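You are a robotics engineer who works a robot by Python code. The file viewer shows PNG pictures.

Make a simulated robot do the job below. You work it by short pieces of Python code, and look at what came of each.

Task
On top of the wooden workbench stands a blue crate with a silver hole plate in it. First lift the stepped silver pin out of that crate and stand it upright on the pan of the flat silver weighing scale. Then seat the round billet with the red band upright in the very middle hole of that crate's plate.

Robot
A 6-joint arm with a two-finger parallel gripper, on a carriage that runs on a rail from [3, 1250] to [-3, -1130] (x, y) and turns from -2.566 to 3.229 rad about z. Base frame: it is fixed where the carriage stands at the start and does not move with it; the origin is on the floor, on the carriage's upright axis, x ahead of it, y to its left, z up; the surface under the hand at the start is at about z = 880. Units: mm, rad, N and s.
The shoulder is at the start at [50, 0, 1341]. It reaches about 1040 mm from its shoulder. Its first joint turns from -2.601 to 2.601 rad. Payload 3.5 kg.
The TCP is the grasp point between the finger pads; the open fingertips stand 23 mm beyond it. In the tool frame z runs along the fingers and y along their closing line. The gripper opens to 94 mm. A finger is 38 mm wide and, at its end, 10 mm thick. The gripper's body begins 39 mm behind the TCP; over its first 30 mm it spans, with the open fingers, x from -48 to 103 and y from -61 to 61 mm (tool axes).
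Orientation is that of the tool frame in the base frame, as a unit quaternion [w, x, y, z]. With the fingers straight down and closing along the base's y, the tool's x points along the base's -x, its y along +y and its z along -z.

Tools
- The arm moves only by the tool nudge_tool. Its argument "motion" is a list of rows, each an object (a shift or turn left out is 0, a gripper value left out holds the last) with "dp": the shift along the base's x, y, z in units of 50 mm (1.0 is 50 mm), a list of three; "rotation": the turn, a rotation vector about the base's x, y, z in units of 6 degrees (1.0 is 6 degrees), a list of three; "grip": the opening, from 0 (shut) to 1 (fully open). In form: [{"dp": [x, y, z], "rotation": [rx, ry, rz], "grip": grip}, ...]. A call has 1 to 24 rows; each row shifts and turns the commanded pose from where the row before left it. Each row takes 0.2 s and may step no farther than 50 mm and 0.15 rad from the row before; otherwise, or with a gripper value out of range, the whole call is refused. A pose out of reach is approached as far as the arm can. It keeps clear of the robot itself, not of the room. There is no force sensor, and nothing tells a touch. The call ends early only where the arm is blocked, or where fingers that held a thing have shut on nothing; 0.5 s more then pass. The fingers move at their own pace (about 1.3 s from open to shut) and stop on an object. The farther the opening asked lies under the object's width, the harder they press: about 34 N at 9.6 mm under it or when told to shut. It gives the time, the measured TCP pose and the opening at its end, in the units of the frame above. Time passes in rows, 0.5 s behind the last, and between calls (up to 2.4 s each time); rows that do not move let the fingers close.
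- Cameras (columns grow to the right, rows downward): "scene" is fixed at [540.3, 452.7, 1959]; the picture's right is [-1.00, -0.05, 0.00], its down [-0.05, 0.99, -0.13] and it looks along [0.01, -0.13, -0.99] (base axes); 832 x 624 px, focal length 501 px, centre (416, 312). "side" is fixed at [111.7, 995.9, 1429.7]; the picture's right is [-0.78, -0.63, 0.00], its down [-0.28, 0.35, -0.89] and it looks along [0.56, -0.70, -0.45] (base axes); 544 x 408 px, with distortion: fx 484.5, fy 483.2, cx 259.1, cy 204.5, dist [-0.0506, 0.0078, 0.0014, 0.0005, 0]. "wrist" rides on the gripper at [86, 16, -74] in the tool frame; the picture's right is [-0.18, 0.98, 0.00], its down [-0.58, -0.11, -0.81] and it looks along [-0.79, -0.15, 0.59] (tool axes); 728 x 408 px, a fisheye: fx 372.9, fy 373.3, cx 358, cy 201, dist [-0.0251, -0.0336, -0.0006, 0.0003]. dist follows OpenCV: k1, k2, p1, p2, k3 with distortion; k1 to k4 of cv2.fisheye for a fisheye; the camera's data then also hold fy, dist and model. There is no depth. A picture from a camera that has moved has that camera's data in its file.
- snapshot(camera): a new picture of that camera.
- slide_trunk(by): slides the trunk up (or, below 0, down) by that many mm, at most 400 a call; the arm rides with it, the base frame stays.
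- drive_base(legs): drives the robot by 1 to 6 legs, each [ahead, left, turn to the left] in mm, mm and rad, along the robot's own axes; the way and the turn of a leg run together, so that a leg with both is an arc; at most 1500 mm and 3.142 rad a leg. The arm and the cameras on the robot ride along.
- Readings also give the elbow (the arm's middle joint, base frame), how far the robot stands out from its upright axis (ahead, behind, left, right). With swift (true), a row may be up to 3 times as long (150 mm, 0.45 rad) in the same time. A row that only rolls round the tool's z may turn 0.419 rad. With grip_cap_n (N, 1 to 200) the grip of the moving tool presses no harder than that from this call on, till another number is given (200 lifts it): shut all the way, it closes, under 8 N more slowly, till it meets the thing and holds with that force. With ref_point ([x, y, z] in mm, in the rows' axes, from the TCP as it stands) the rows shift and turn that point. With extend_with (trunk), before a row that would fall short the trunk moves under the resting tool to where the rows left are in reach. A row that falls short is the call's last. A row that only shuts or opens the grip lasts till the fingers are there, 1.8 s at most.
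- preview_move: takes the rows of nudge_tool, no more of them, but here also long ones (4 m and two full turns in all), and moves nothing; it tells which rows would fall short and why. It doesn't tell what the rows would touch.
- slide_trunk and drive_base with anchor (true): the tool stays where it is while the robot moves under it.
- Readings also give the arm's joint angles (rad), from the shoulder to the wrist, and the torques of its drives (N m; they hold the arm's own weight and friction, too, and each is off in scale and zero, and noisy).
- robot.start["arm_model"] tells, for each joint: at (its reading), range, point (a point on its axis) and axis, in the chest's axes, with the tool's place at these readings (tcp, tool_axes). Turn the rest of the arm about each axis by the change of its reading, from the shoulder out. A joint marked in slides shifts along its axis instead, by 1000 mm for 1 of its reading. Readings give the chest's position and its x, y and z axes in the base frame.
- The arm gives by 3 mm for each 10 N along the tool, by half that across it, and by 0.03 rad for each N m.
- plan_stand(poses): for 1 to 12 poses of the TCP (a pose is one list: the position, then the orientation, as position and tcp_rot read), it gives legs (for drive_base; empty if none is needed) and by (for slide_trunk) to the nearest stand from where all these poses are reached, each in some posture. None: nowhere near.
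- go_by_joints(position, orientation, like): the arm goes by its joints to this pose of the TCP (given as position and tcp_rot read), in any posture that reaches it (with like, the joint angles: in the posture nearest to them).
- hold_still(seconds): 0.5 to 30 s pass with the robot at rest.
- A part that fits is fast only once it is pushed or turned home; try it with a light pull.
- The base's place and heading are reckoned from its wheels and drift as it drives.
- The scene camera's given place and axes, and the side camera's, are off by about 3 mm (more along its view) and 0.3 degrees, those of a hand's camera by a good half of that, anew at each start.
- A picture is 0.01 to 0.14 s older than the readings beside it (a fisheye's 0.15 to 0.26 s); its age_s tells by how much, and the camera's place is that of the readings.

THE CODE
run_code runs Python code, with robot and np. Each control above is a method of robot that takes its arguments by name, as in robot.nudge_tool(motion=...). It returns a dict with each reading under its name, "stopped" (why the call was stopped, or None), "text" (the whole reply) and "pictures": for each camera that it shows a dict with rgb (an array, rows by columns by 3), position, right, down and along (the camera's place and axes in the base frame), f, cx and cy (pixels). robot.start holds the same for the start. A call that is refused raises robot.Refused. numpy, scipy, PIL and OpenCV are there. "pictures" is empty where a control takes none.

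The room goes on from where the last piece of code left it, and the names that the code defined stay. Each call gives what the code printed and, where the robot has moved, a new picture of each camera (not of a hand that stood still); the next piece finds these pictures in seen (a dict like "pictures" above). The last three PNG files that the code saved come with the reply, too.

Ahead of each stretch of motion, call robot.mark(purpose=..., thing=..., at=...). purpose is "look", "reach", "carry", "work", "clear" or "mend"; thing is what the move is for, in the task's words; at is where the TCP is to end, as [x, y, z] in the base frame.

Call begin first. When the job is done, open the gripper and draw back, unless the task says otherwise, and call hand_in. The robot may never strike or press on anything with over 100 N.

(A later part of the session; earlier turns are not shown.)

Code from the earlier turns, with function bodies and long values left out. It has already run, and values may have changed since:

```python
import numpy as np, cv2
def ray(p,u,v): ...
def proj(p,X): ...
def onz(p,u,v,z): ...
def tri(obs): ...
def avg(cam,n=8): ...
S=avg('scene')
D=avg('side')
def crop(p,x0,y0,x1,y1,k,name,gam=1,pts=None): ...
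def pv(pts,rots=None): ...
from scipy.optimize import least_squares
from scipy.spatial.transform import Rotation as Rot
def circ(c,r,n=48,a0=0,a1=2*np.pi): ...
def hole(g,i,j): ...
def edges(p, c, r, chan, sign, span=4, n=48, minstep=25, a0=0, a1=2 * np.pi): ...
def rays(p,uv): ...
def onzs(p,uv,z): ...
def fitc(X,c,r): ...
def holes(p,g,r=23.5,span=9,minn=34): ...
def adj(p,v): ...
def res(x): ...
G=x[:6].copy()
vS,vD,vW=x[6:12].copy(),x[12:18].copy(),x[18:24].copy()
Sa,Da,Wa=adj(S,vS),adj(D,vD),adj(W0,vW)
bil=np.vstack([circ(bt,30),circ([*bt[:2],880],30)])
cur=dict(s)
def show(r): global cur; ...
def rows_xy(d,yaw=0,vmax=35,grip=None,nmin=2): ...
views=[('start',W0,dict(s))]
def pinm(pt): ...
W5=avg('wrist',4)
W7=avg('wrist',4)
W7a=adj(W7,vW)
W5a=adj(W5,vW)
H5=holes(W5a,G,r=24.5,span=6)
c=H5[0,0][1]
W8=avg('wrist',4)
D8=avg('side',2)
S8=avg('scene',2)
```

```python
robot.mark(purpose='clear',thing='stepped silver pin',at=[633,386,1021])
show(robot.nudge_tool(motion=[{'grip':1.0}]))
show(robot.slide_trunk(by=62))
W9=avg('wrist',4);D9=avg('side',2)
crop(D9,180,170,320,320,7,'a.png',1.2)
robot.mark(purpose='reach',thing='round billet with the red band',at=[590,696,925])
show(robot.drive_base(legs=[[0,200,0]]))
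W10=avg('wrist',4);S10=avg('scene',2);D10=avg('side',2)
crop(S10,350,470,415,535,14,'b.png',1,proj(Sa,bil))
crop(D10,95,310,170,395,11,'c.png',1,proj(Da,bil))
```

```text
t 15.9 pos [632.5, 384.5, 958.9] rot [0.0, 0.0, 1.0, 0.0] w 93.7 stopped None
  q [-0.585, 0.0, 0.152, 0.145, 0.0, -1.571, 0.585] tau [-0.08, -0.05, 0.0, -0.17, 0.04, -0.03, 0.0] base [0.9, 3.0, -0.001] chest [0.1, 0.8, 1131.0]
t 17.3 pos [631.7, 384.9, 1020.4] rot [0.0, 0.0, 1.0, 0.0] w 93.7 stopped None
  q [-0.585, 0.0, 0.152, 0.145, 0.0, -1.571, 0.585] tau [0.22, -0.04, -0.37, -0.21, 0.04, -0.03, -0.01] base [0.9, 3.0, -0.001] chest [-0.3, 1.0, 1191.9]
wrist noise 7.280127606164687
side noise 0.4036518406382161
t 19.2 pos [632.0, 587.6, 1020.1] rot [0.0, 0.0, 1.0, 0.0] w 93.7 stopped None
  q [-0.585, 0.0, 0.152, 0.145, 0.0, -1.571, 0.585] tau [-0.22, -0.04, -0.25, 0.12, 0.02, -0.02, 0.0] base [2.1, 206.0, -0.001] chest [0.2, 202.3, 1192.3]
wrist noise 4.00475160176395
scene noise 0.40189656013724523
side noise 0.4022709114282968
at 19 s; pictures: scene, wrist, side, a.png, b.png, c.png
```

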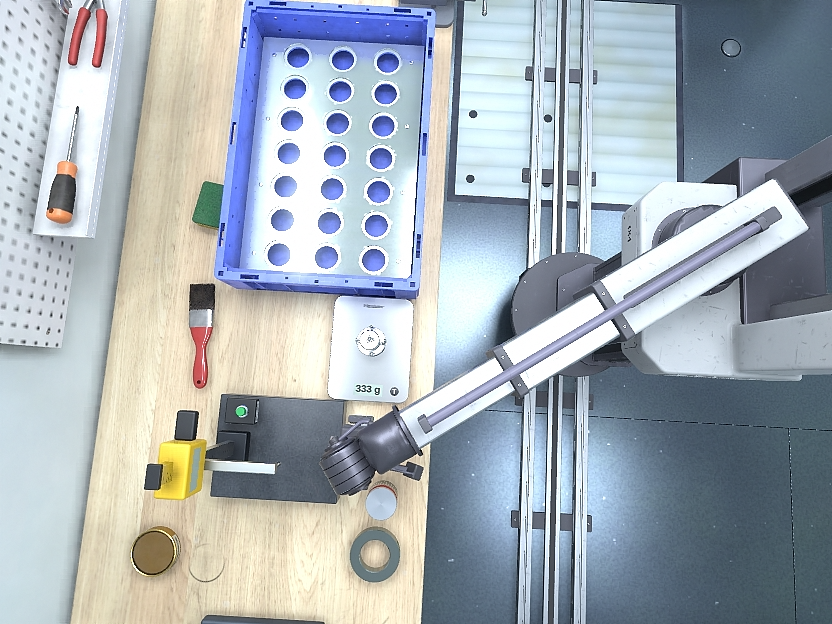

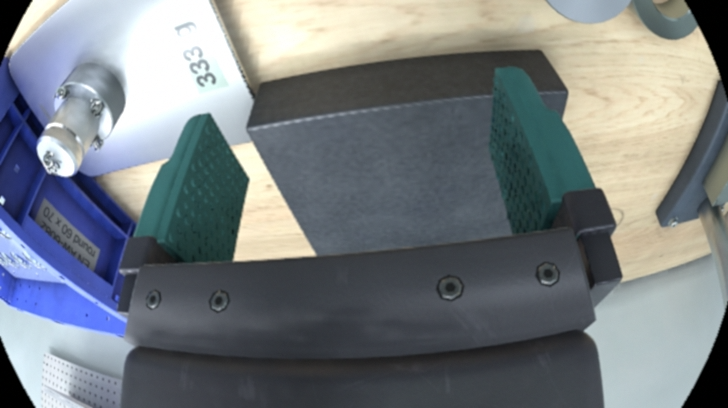

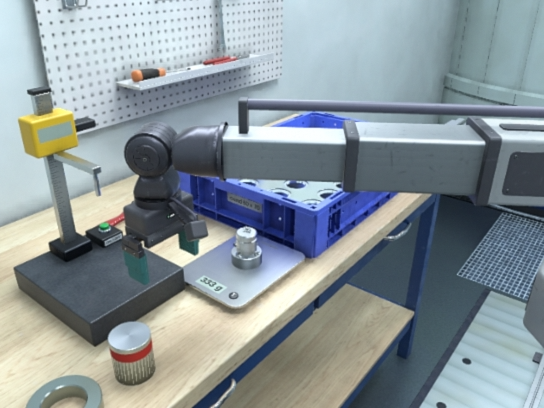

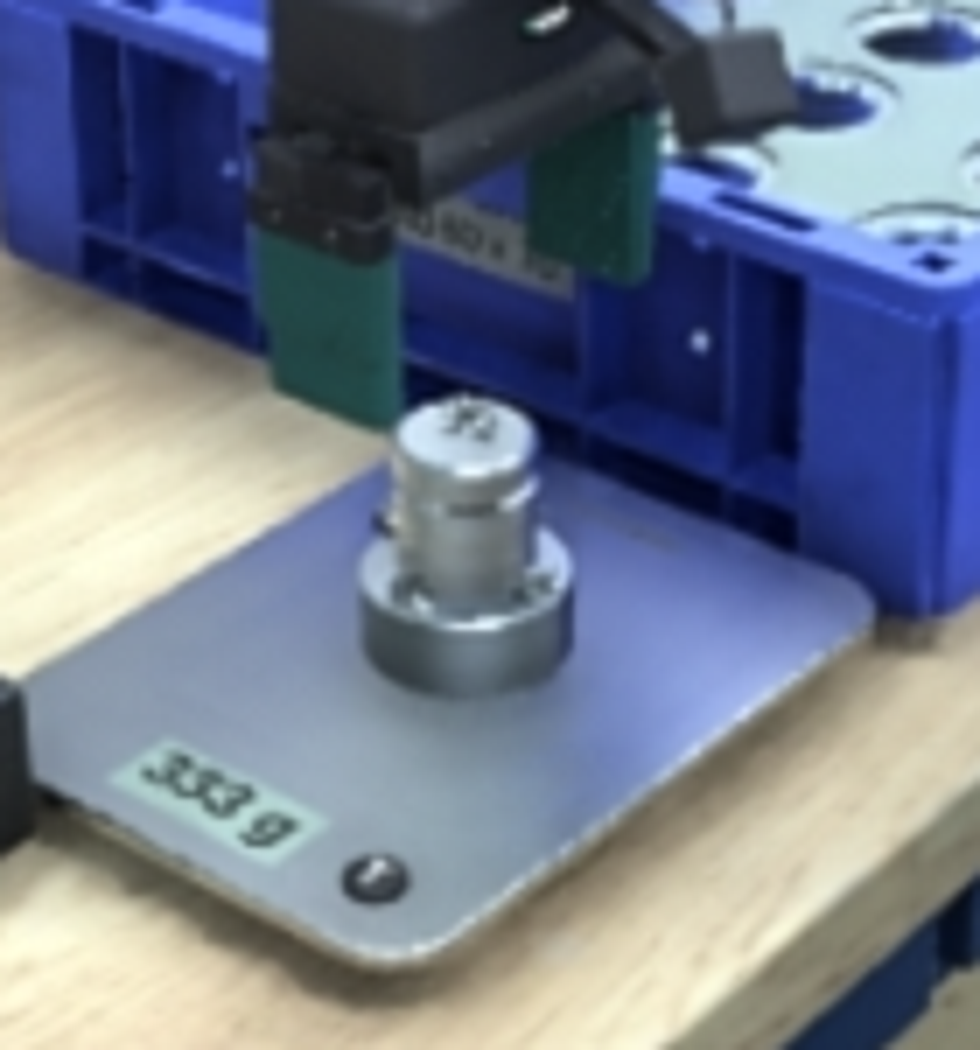

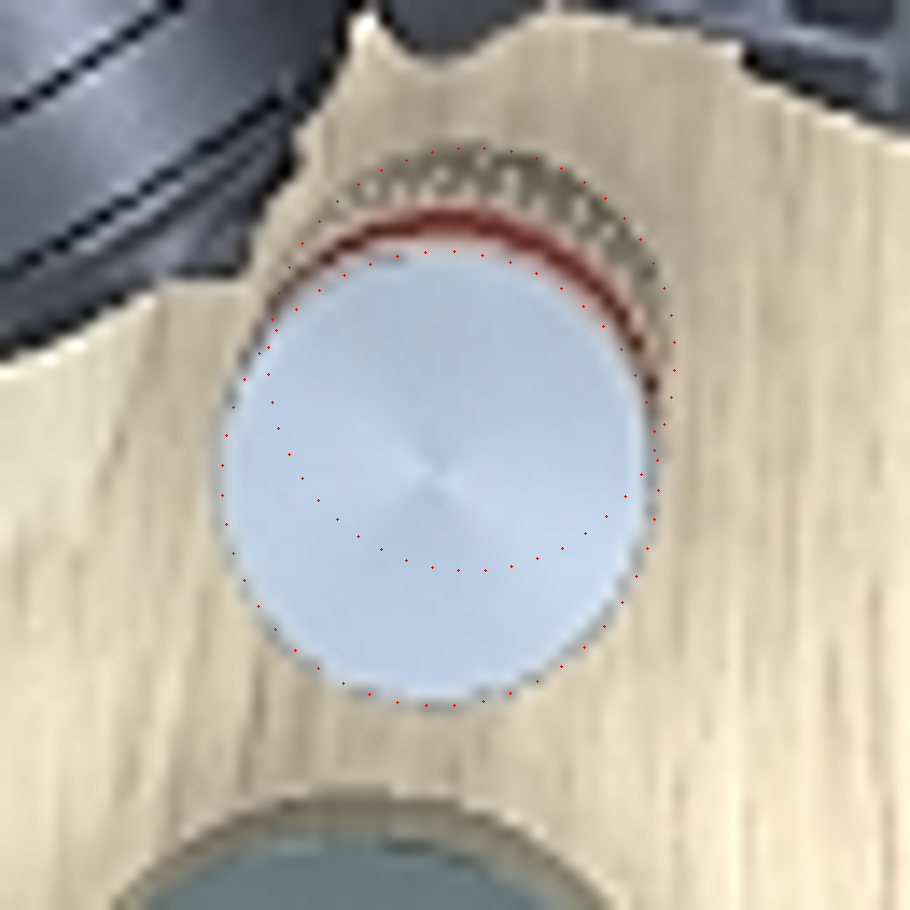

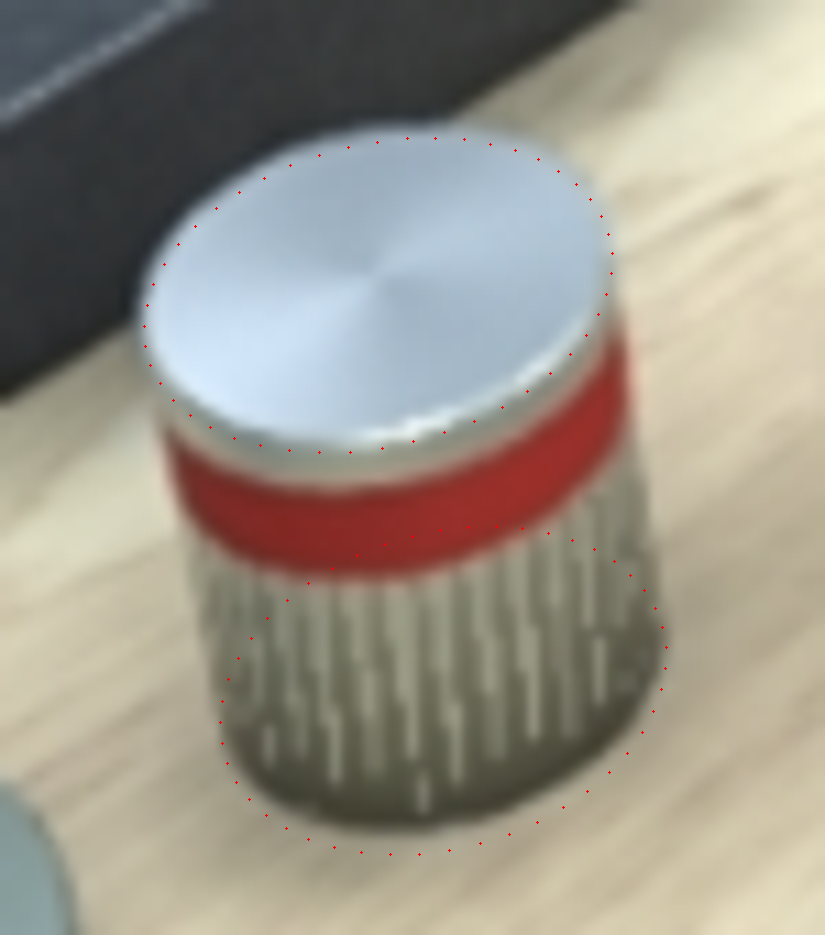

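```python
W10a=adj(W10,vW)
print(onzs(W10a,[(547,0),(560,13),(575,21),(590,23),(610,19),(625,8)],952)[:,:2])
print(fitc(onzs(W10a,[(547,0),(560,13),(575,21),(590,23),(610,19),(625,8)],952),[590,696],30))
print('granite corner',onz(W10a,247,128,932))
robot.mark(purpose='reach',thing='round billet with the red band',at=[590,696,927])
show(robot.nudge_tool(motion=rows_xy([590.5-632.2,696-587.8],vmax=42)))
W11=avg('wrist',4);D11=avg('side',2);W11a=adj(W11,vW)
def bilm(c): return np.vstack([circ(c,28.5),circ([c[0],c[1],c[2]-1.5],30),circ([c[0],c[1],c[2]-68.5],30)])
crop(W11,230,0,500,160,4,'a.png',1.3,proj(W11a,bilm([590.5,696,952])))
crop(D11,60,230,200,400,6,'b.png',1,proj(Da,bilm([590.5,696,952])))
```

```text
[[609.03 673.67]
 [615.5  681.04]
 [619.38 689.89]
 [619.86 698.93]
 [616.32 711.22]
 [608.53 720.32]]
(array([590.25, 696.78,  29.79]), np.float64(0.02132820980093264))
granite corner [678.48 509.62 932.  ]
t 20.6 pos [591.2, 693.9, 1020.7] rot [0.0, 0.0, 1.0, -0.001] w 93.7 stopped None
  q [-0.738, 0.0, 0.169, 0.162, -0.002, -1.571, 0.738] tau [0.29, -0.04, -0.4, -0.18, 0.12, 0.05, -0.03] base [2.1, 206.5, -0.001] chest [0.4, 202.8, 1192.3]
wrist noise 3.7857014321976936
side noise 0.4022190984236832
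at 21 s; pictures: scene, wrist, side, a.png, b.png
```

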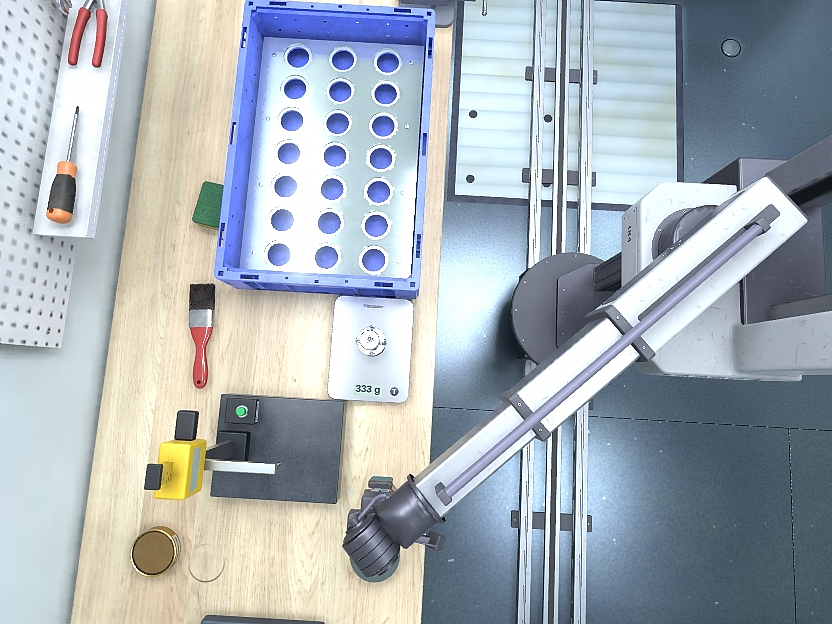

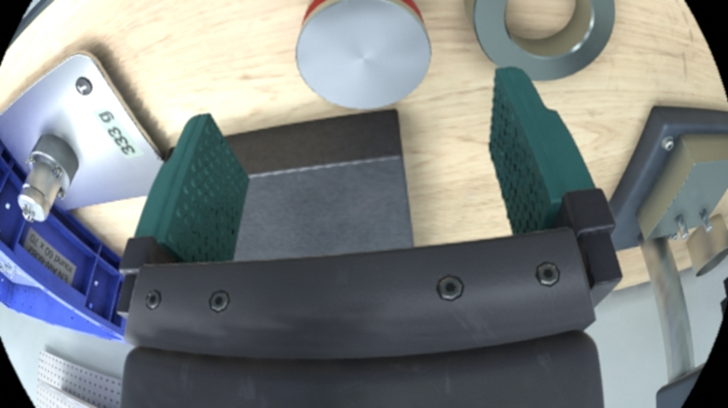

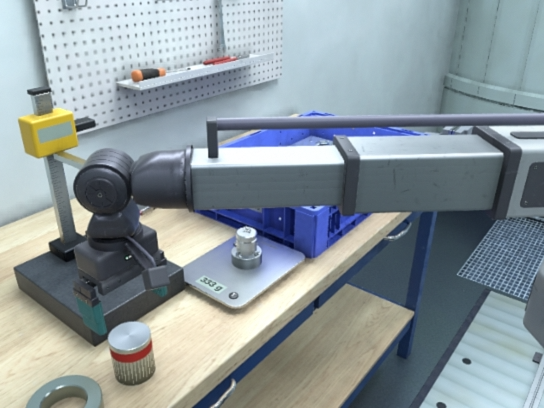

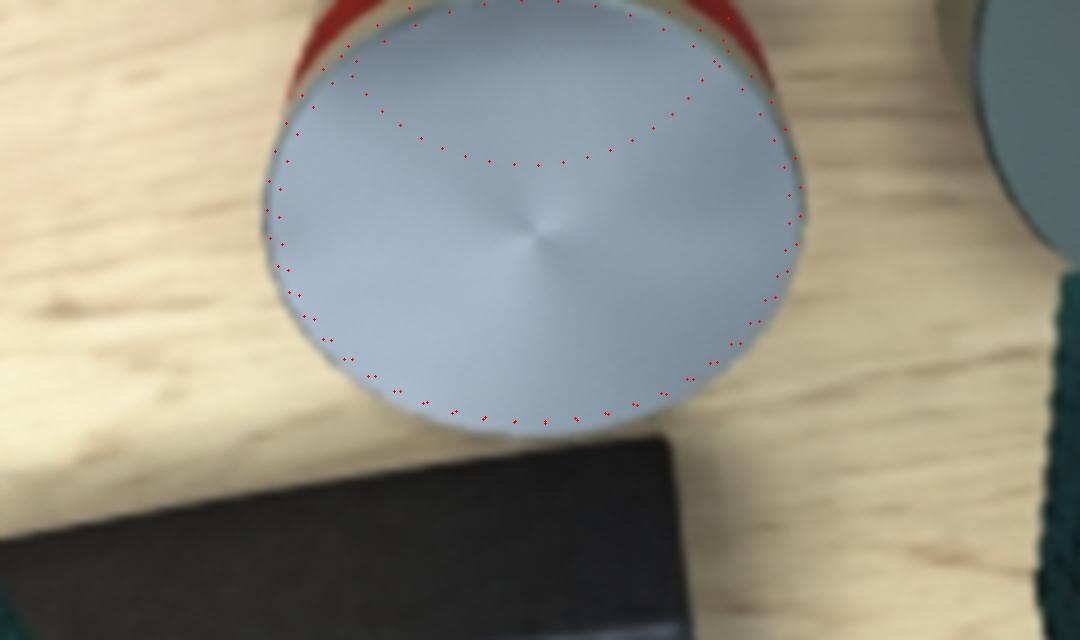

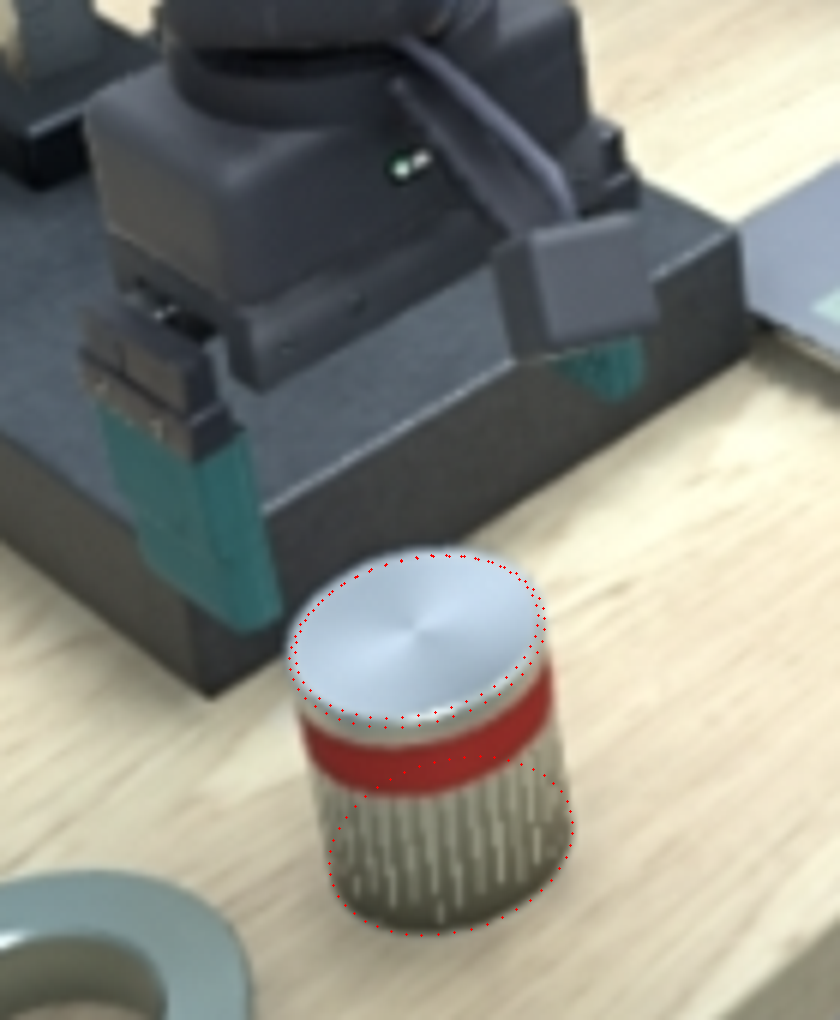

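```python
rs=np.array([(70,665),(245,490),(420,665),(243,856),(120,545),(370,545),(120,795),(370,795)])/7+[339.5,459.5]
rw=[(474.5,15),(480,42),(495,63),(545,80.5),(580,71),(603,50),(614,20)]
rd=[(27,404),(40,386),(60,376),(76,374.5),(93,379),(101,392)]
for z in(898,902,906,910): print(z,fitc(onzs(Sa,rs,z),[600,800],50)[0],fitc(onzs(W11a,rw,z),[600,800],50)[0],fitc(onzs(Da,rd,z),[600,800],50)[0])
print(W11['position'],onz(W11a,230+535/4-.5,237/4-.5,953))
```

```text
898 [599.7  808.95  49.57] [604.01 812.19  51.61] [607.8  802.44  49.38]
902 [599.47 807.61  49.38] [601.97 810.12  50.56] [604.07 803.9   49.01]
906 [599.25 806.27  49.19] [599.94 808.06  49.52] [600.35 805.36  48.64]
910 [599.02 804.93  49.01] [597.9  805.99  48.47] [596.62 806.82  48.27]
[ 502.8  710.8 1095.4] [591.19 695.94 953.  ]
at 21 s; pictures: none, as the robot has not moved
```

```python
robot.mark(purpose='reach',thing='round billet with the red band',at=[590.5,695.5,935])
show(robot.slide_trunk(by=-85))
W12=avg('wrist',4);W12a=adj(W12,vW)
crop(W12,180,0,560,300,3,'a.png',1.3,proj(W12a,bilm([591,696,953])))
```

```text
t 22.1 pos [591.0, 696.1, 935.4] rot [0.0, 0.0, 1.0, 0.0] w 93.7 stopped None
  q [-0.738, 0.0, 0.169, 0.162, 0.0, -1.571, 0.738] tau [-0.01, -0.04, -0.21, -0.07, 0.05, 0.01, 0.0] base [2.1, 206.5, -0.001] chest [0.5, 202.2, 1106.3]
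wrist noise 3.5017381307138806
at 22 s; pictures: scene, wrist, side, a.png
```

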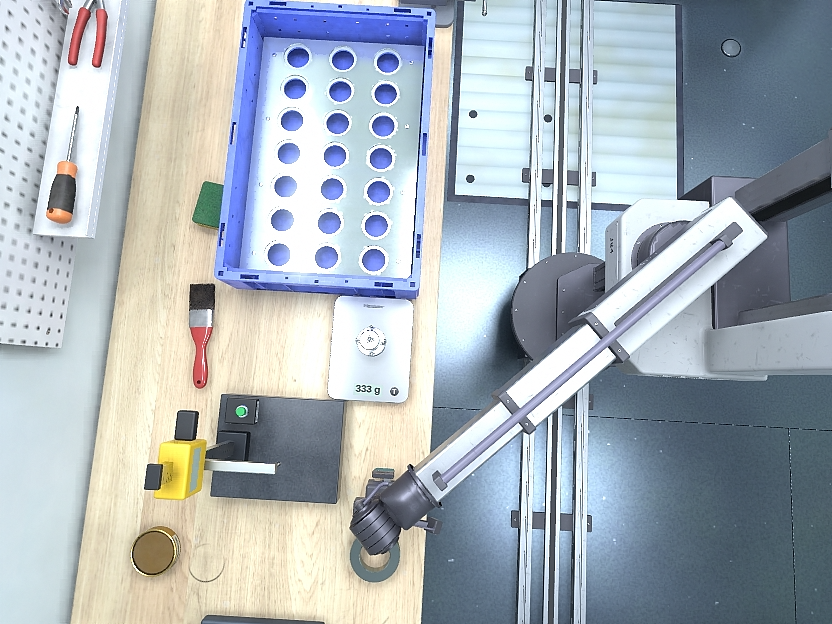

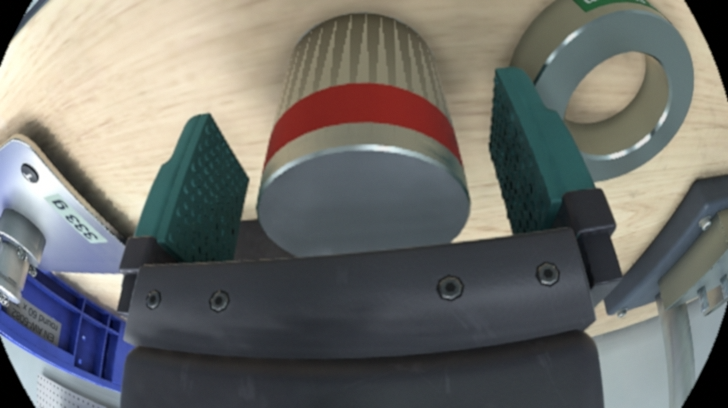

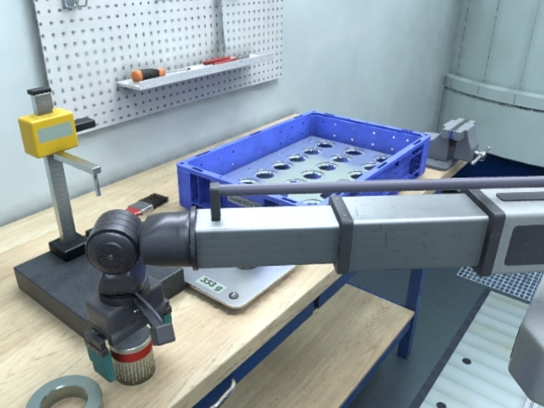

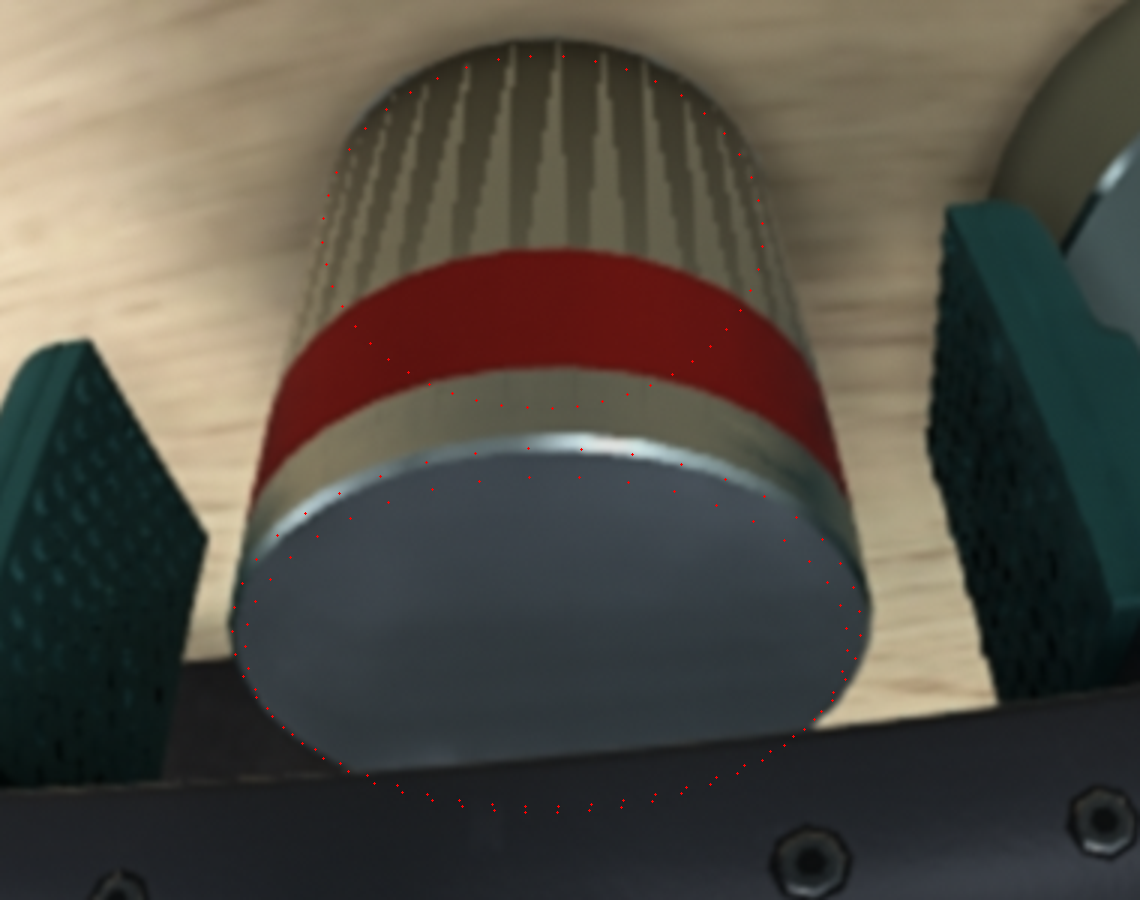

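```python
show(robot.nudge_tool(motion=[{'grip':0.0}]))
W13=avg('wrist',6);r13=dict(cur)
if 55<cur['width']<63:
    robot.mark(purpose='carry',thing='round billet with the red band',at=[739.5,-13.5,977])
    show(robot.slide_trunk(by=150))
    W14=avg('wrist',6);r14=dict(cur);D14=avg('side',2);S14=avg('scene',2)
    crop(W14,180,0,560,300,3,'b.png',.8)
crop(W13,180,0,560,300,3,'a.png',.8)
```

```text
t 23.6 pos [590.9, 696.4, 935.3] rot [0.0, 0.0, 1.0, 0.0] w 60.7 stopped None
  q [-0.738, 0.0, 0.169, 0.162, 0.0, -1.571, 0.738] tau [0.19, -0.04, 0.46, 0.5, 0.03, -0.04, 0.0] base [2.1, 206.5, -0.001] chest [0.5, 202.3, 1106.2]
wrist noise 2.7216555907727487
t 25.9 pos [589.8, 695.8, 1087.4] rot [0.0, 0.0, 1.0, 0.0] w 60.7 stopped None
  q [-0.738, 0.0, 0.169, 0.162, 0.0, -1.571, 0.738] tau [-0.38, -0.04, -0.01, 0.11, -0.01, -0.05, 0.04] base [-0.6, 200.6, 0.005] chest [-0.1, 202.1, 1258.8]
wrist noise 3.0452733417875635
side noise 0.40118434015763166
scene noise 0.4042840339414859
at 26 s; pictures: scene, wrist, side, b.png, a.png
```

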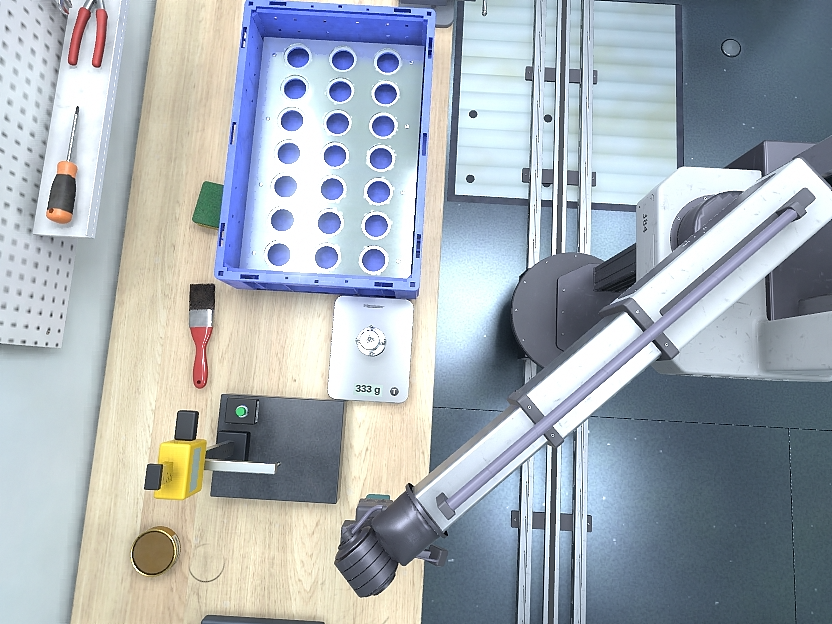

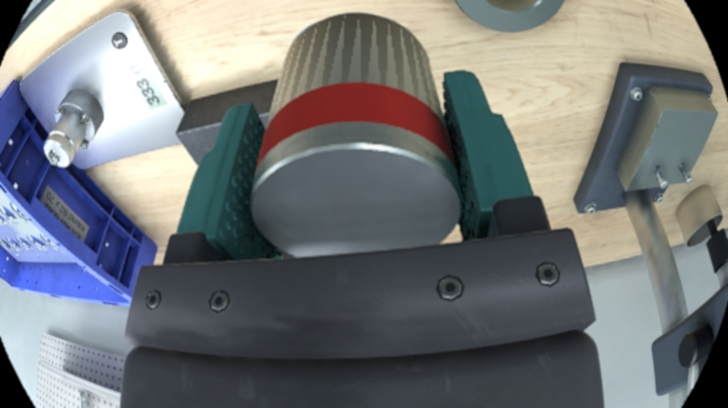

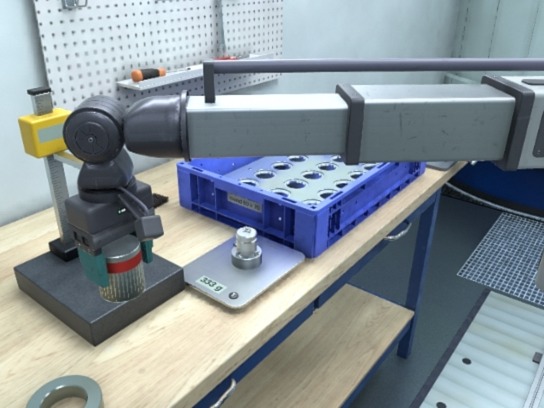

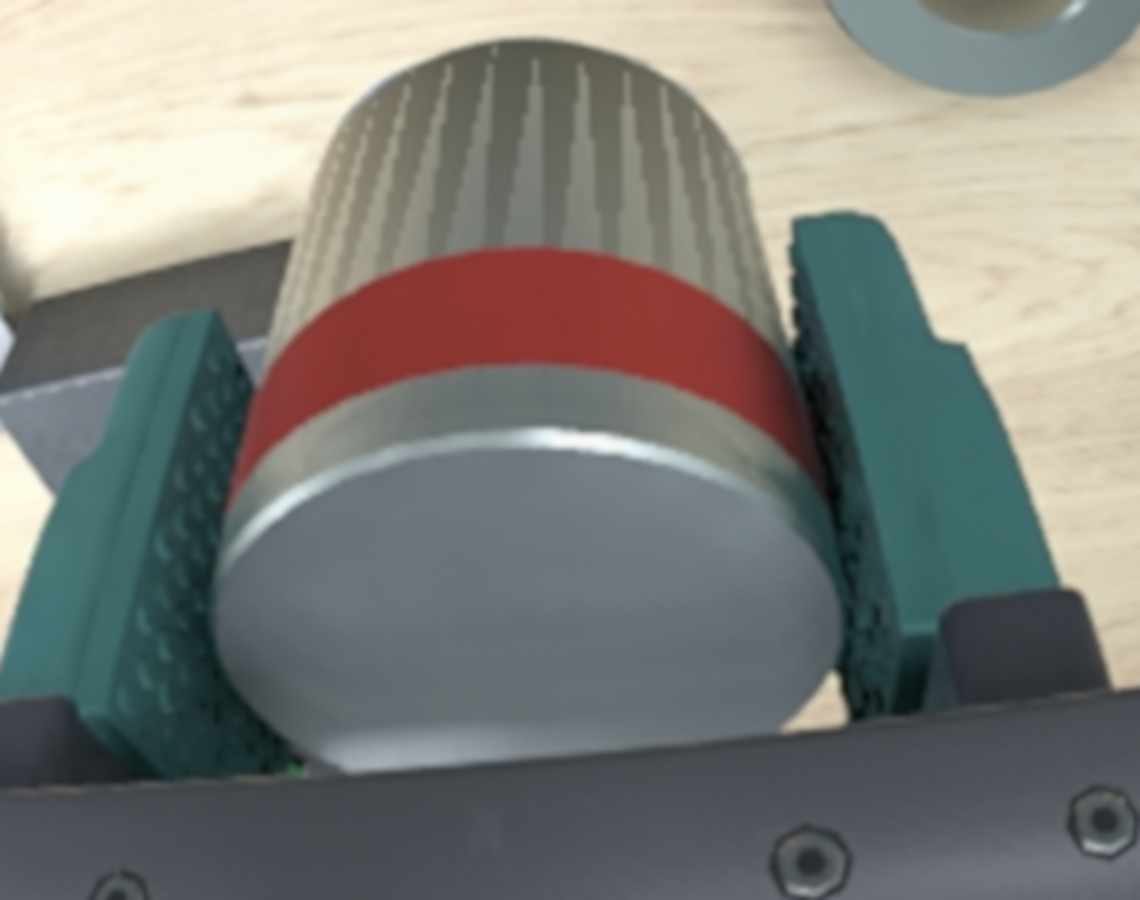

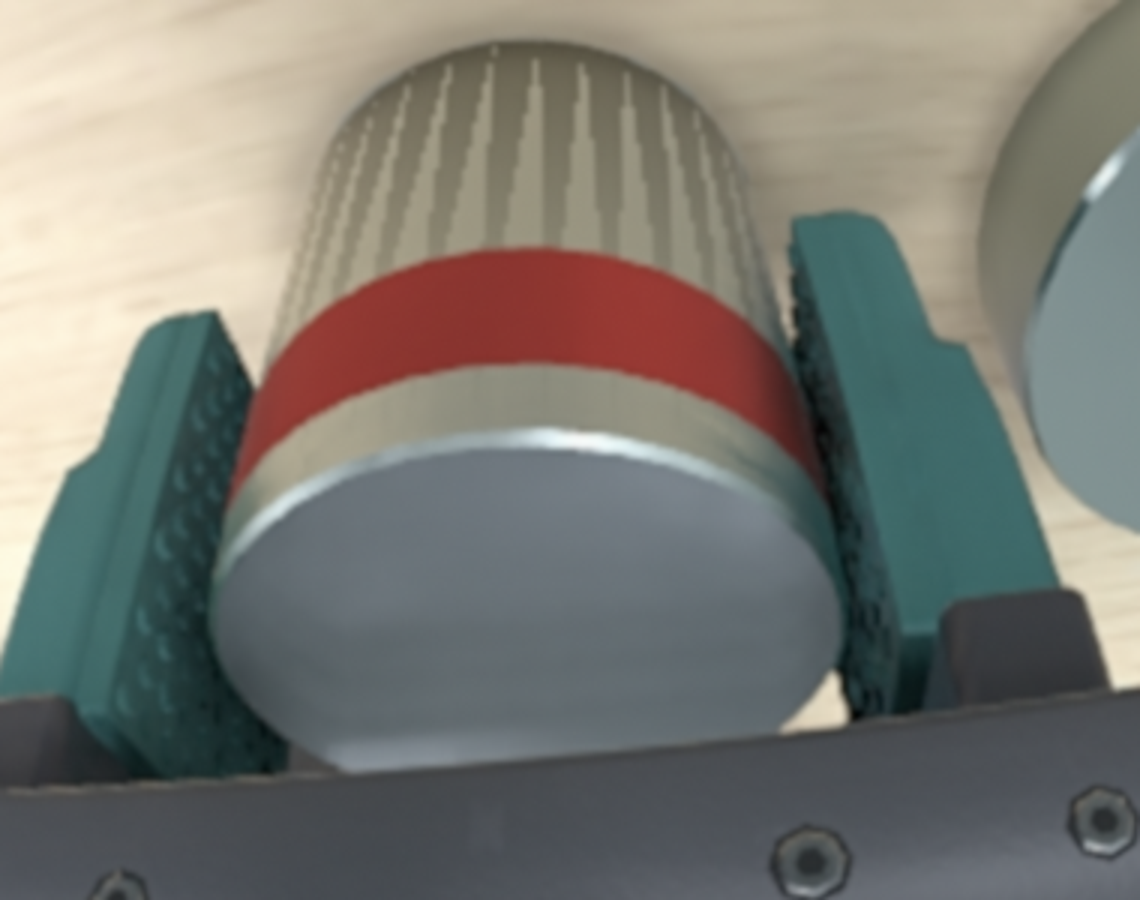

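```python
G0=np.array([G[0],G[1],G[2],G[3],100.,75.])
def pnp(p,verbose=True,v0=None,minn=22):
    q=adj(p,vW if v0 is None else v0)
    H=holes(q,G0,r=24.5,span=6,minn=minn)
    H={k:v for k,v in H.items() if v[3]<.35 and abs(v[2]-24.5)<1.2 and np.linalg.norm(v[1]-hole(G0,*k))<7}
    E=np.vstack([v[0] for v in H.values()]);C=np.vstack([np.tile(hole(G0,*k),(len(v[0]),1)) for k,v in H.items()])
    w=1/np.linalg.norm(C-q['position'],axis=1)*373
    def res(x):
        X=onzs(adj(p,x[:6]),E,G0[2]);return (np.linalg.norm((X-C)[:,:2],axis=1)-x[6])*w
    o=least_squares(res,np.r_[vW,24.5],loss='cauchy',f_scale=.25,x_scale=[1,1,1,.005,.005,.005,1])
    if verbose: print(len(H),'holes; dpos',o.x[:3],'drot',np.degrees(o.x[3:6]),'r %.2f'%o.x[6],'med %.2f'%np.median(abs(o.fun)),'cam',p['position']+o.x[:3])
    return adj(p,o.x[:6])
cal={}
for nm,p,r in views[:7]:
    print(nm,end=': ');q=pnp(p);cal[nm]=q;print('    cam-tcp',q['position']-r['position'],'along',np.round(q['along'],4)*1000,'right',q['right']*1000)
```

```text
start: 12 holes; dpos [ 0.36 -0.58  0.43] drot [ 0.02 -0.13 -0.07] r 24.19 med 0.16 cam [ 456.56   34.02 1243.43]
    cam-tcp [-85.54  15.62  75.43] along [ 793.9 -148.9 -589.5] right [184.94 982.77   0.82]
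over pin: 14 holes; dpos [-1.24 -1.94  1.12] drot [ 0.06 -0.02 -0.05] r 24.23 med 0.14 cam [ 602.06  111.36 1244.22]
    cam-tcp [-87.84  14.06  74.82] along [ 792.3 -148.9 -591.6] right [185.12 982.65   0.55]
above pin: 13 holes; dpos [ 1.04 -1.58  1.68] drot [ 0.14  0.08 -0.05] r 24.50 med 0.17 cam [ 604.14  112.52 1118.88]
    cam-tcp [-86.36  14.72  74.28] along [ 792.6 -147.8 -591.5] right [184.79 982.75   1.83]
above pin 2: 9 holes; dpos [-1.73 -1.78  0.63] drot [ 0.14  0.04 -0.09] r 24.51 med 0.15 cam [ 650.27  109.52 1119.23]
    cam-tcp [-87.83  14.92  75.63] along [ 790.9 -147.4 -593.9] right [184.68 982.82   2.09]
at pin: 5 holes; dpos [ 1.12 -1.92  4.1 ] drot [-0.11 -0.14  0.04] r 24.70 med 0.15 cam [ 652.02  109.48 1063.5 ]
    cam-tcp [-86.48  14.08  78.6 ] along [ 794.3 -149.7 -588.9] right [185.49 982.64   0.54]
pin gripped: 8 holes; dpos [ 0.23 -1.25  0.28] drot [-0.05 -0.02 -0.03] r 24.64 med 0.18 cam [ 652.23  109.35 1060.08]
    cam-tcp [-85.27  13.65  74.38] along [ 793.1 -149.  -590.5] right [185.1  982.71   0.74]
pin lifted: 12 holes; dpos [ 1.38 -1.27  1.46] drot [ 0.16 -0.04 -0.03] r 24.41 med 0.18 cam [ 652.58  109.43 1170.76]
    cam-tcp [-85.72  13.93  76.56] along [ 792.6 -148.4 -591.4] right [185.12 982.7    1.49]
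at 26 s; pictures: none, as the robot has not moved
```

```python
Rm=Rot.from_matrix([np.stack([cal[k]['right'],cal[k]['down'],cal[k]['along']],1) for k in('start','over pin','above pin','pin gripped','pin lifted')]).mean().as_matrix()
def handcam(p):
    q=dict(p);q['position']=np.array([-86.4,14.4,75.3]);q['right'],q['down'],q['along']=Rm.T;return q
Hc=handcam(W14)
def px(l): return np.array(l)/3+[179.5,-.5]
man={'bot':px([(320,160),(350,108),(420,62),(530,37),(640,62),(710,118),(743,170)]),
     'b1':px([(265,378),(320,313),(420,262),(530,246),(640,261),(730,305),(785,360)]),
     'b2':px([(240,490),(320,414),(420,376),(530,363),(640,375),(740,418),(815,485)]),
     'top':px([(222,575),(300,503),(420,460),(530,448),(640,457),(740,490),(820,555),(215,640),(245,705),(300,752),(835,660),(795,718)])}
def resb(x,E):
    r=[]
    for k,z,rad in(('bot',x[2]+.8,x[5]),('b1',x[2]+x[3],x[5]+.15),('b2',x[2]+x[4],x[5]+.15),('top',x[2]+70,x[6])):
        X=onzs(Hc,E[k],z);c=x[:2]+x[7:9]*(z-x[2]);r+=list(np.linalg.norm(X[:,:2]-c,axis=1)-rad)
    return np.r_[r,(x[5]-30)*wr,x[7:9]*wt]
for wr,wt in((100,1000),(100,1),(0.01,1000)):
    o=least_squares(resb,[0,0,-53,46,62,30,29.2,0,0],args=(man,));print(o.x,o.x[7:]*1000,np.std(o.fun))
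wr,wt=100,1000;xb=least_squares(resb,[0,0,-53,46,62,30,29.2,0,0],args=(man,)).x
def bedges(p,xb):
    a=np.asarray(p['rgb'],float);red=a[...,0]-a[...,1];gr=a.mean(2);A=np.radians(170.5)
    E={'bot':edges(Hc,[xb[0],xb[1],xb[2]+.8],30,gr,1,1.5,60,20,A-1.2,A+1.2),
       'b1':edges(Hc,[xb[0],xb[1],xb[2]+xb[3]],30.15,a[...,1],1,1.5,60,15,A-1.05,A+1.05),
       'b2':edges(Hc,[xb[0],xb[1],xb[2]+xb[4]],30.15,a[...,1],-1,1.5,60,15,A-1.05,A+1.05),
       'top':np.vstack([edges(Hc,[xb[0],xb[1],xb[2]+70],xb[6],gr,1,1.2,40,15,A-.9,A+.7),man['top'][7:]])}
    return E
E=bedges(W14,xb);print({k:len(v) for k,v in E.items()})
for wr,wt in((100,1000),(100,1),(0.01,1000)):
    o=least_squares(resb,xb,args=(E,));print(o.x,o.x[7:]*1000,np.std(o.fun))
crop(W14,180,0,560,300,3,'a.png',.8,np.vstack(list(E.values())))
```

```text
[ -0.64  -2.45 -51.38  46.08  61.8   30.    29.36   0.     0.  ] [0.01 0.02] 0.19246182684758878
[ -0.59  -2.54 -51.62  45.9   61.62  30.    29.49   0.     0.  ] [4.81 0.63] 0.18860702718556424
[ -0.98  -2.38 -51.14  46.05  61.74  29.81  29.24   0.     0.  ] [0.   0.02] 0.1909343035684954
{'bot': 60, 'b1': 59, 'b2': 60, 'top': 38}
[ -0.45  -2.46 -51.49  46.26  61.74  30.    29.38   0.     0.  ] [0.02 0.01] 0.1025080450672076
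[ -0.42  -2.47 -51.61  46.16  61.64  30.    29.45   0.    -0.  ] [ 2.22 -0.25] 0.10163222435788703
[ -0.5   -2.45 -51.46  46.25  61.73  29.97  29.36   0.     0.  ] [0.01 0.01] 0.10244318367802101
at 26 s; pictures: a.png
```

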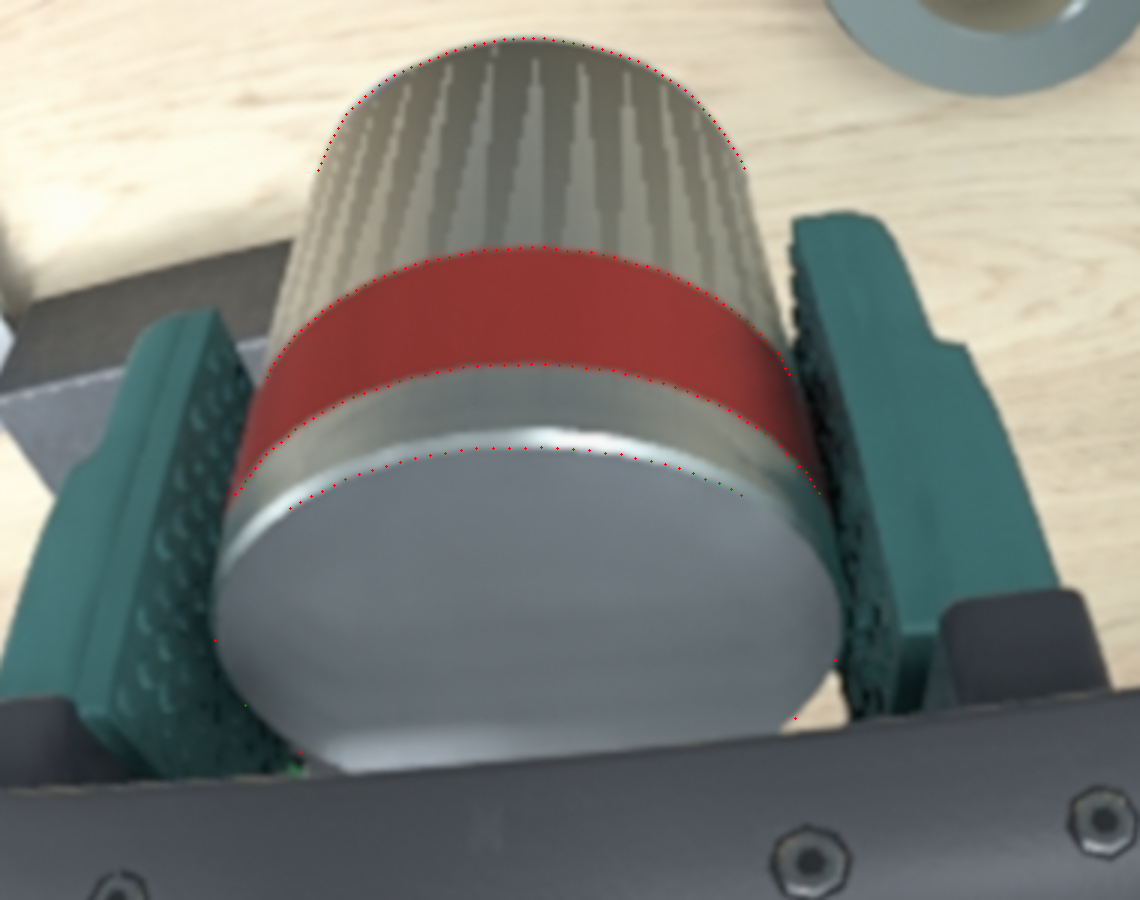

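```python
wr,wt=100,1000;xb=least_squares(resb,xb,args=(E,)).x
bcam=Rm.T@(xb[:3]-Hc['position'])   # billet foot centre in camera axes
def foot(p):
    q=pnp(p);R=np.stack([q['right'],q['down'],q['along']],1)
    f=q['position']+R@bcam;print('  foot - hole',f-hole(G0,0,0),'tilt deg',np.degrees(Rot.from_matrix(R@Rm.T).as_rotvec()));return q,f-hole(G0,0,0)
rows=rows_xy([740-590.5,-11.4-696],vmax=46);print(len(rows),robot.preview_move(motion=rows)['text'])
robot.mark(purpose='carry',thing='round billet with the red band',at=[740,-11.4,975])
show(robot.nudge_tool(motion=rows))
W15=avg('wrist',6);q,e=foot(W15)
S15=avg('scene',2)
H=holes(adj(S15,vS),G0,r=24.3,span=6)
print('scene hole shift',np.median([v[1]-hole(G0,*k) for k,v in H.items()],0))
```

```text
24 would fall short: row 16 (row 16: the arm can't take that pose from this posture; short by 11.0 mm and 0.0 rad; another posture of the arm reaches the last pose; with extend_with the robot looks for a place from which the rows are in reach)
t 29.4 pos [686.0, 244.9, 1087.0] rot [0.0, 0.0, 1.0, 0.0] w 60.7 stopped None
  q [-0.065, 0.0, 0.122, 0.115, 0.0, -1.571, 0.065] tau [-0.39, -0.04, -0.02, 0.24, 0.09, -0.03, 0.0] base [-0.6, 200.5, 0.005] chest [0.0, 202.2, 1257.9]
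wrist noise 6.784681055669098
13 holes; dpos [ 0.71 -1.44  1.74] drot [ 0.11 -0.07  0.01] r 24.38 med 0.14 cam [ 600.11  259.86 1162.84]
  foot - hole [-53.45 257.34 112.54] tilt deg [0.11 0.02 0.18]
scene noise 0.3980724929117357
scene hole shift [-0.01 -0.    0.  ]
at 29 s; pictures: scene, wrist, side
```

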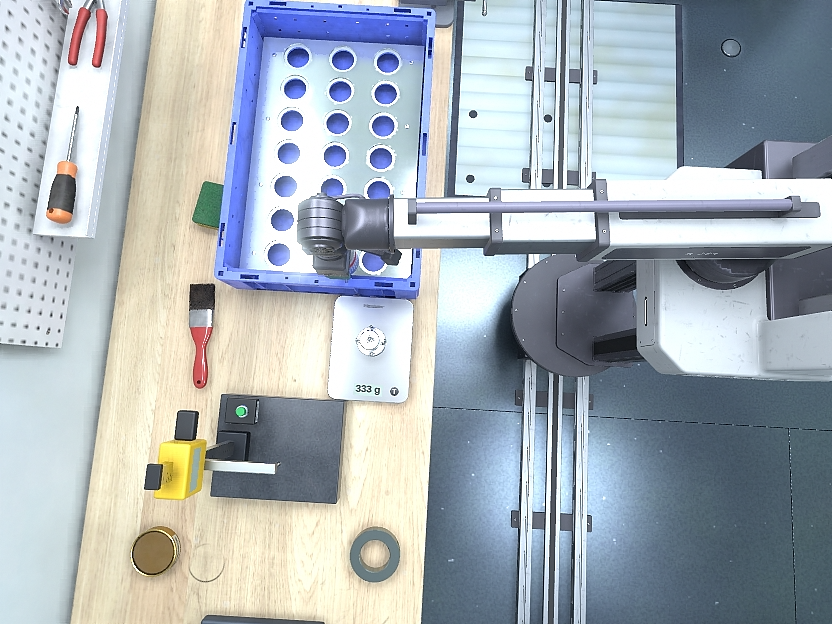

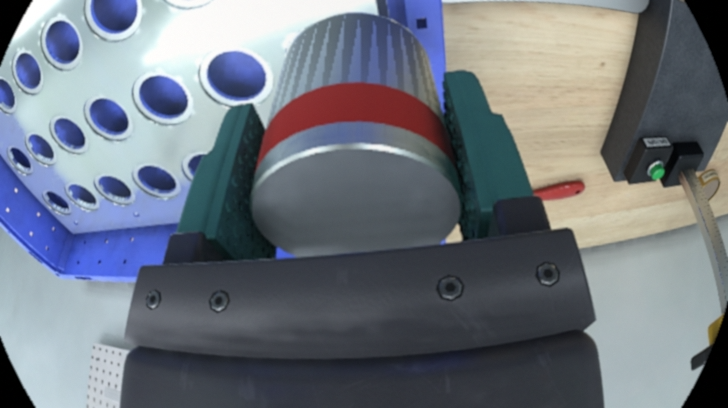

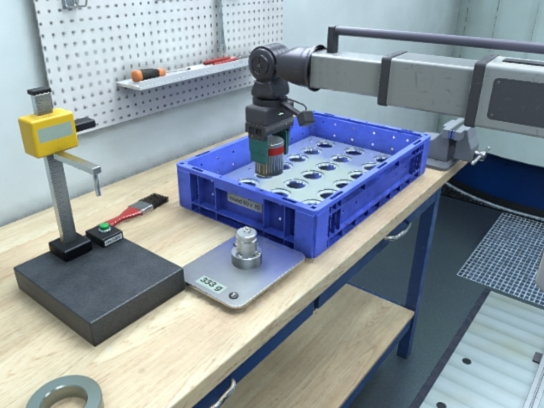

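```python
print(cur['text'])
print(np.array([590.5,696])+np.cumsum([np.array(r['dp'][:2])*50 for r in rows],0)[12:17])
for v in (46,35,25,18):
    rr=rows_xy(-e[:2],vmax=v);print(v,len(rr),robot.preview_move(motion=rr)['text'])
```

```text
time_s: 29.4
position: [686.0, 244.9, 1087.0]
tcp_rot: [0.0, 0.0, 1.0, 0.0]
width: 60.7
joint angles: [-0.065, 0.0, 0.122, 0.115, 0.0, -1.571, 0.065]
joint torques: [-0.39, -0.04, -0.02, 0.24, 0.09, -0.03, 0.0]
elbow: [584.3, 237.6, 1259.3]
out of reach, approached as far as the arm can: row 15 (row 15: the arm can't take that pose from this posture; short by 33.0 mm and 0.0 rad)
joints allow a turn about the tool's z of: [2.793, -2.967]
trunk travel left (down, up): [-782.0, 188.0]
robot x, y, heading: [-0.6, 200.5, 0.005]
stands out: [734.0, 218.0, 1258.0, 1543.0]
chest position: [0.0, 202.2, 1257.9]
chest axes: [[1.0, 0.0014, -0.0003], [-0.0014, 1.0, 0.0001], [0.0003, -0.0001, 1.0]]
[[674.57 298.19]
 [683.76 254.69]
 [692.7  212.43]
 [701.24 172.  ]
 [709.27 134.03]]
46 9 would fall short: row 5 (row 5: the arm can't take that pose from this posture; short by 44.0 mm and 0.0 rad; no clear posture reaches the last pose from here; with extend_with the robot looks for a place from which the rows are in reach)
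35 12 would fall short: row 5 (row 5: the arm can't take that pose from this posture; short by 31.0 mm and 0.0 rad; no clear posture reaches the last pose from here; with extend_with the robot looks for a place from which the rows are in reach)
25 16 would fall short: row 5 (row 5: the arm can't take that pose from this posture; short by 20.0 mm and 0.0 rad; no clear posture reaches the last pose from here; with extend_with the robot looks for a place from which the rows are in reach)
18 22 would fall short: row 5 (row 5: the arm can't take that pose from this posture; short by 12.0 mm and 0.0 rad; no clear posture reaches the last pose from here; with extend_with the robot looks for a place from which the rows are in reach)
at 29 s; pictures: scene, wrist, side
```

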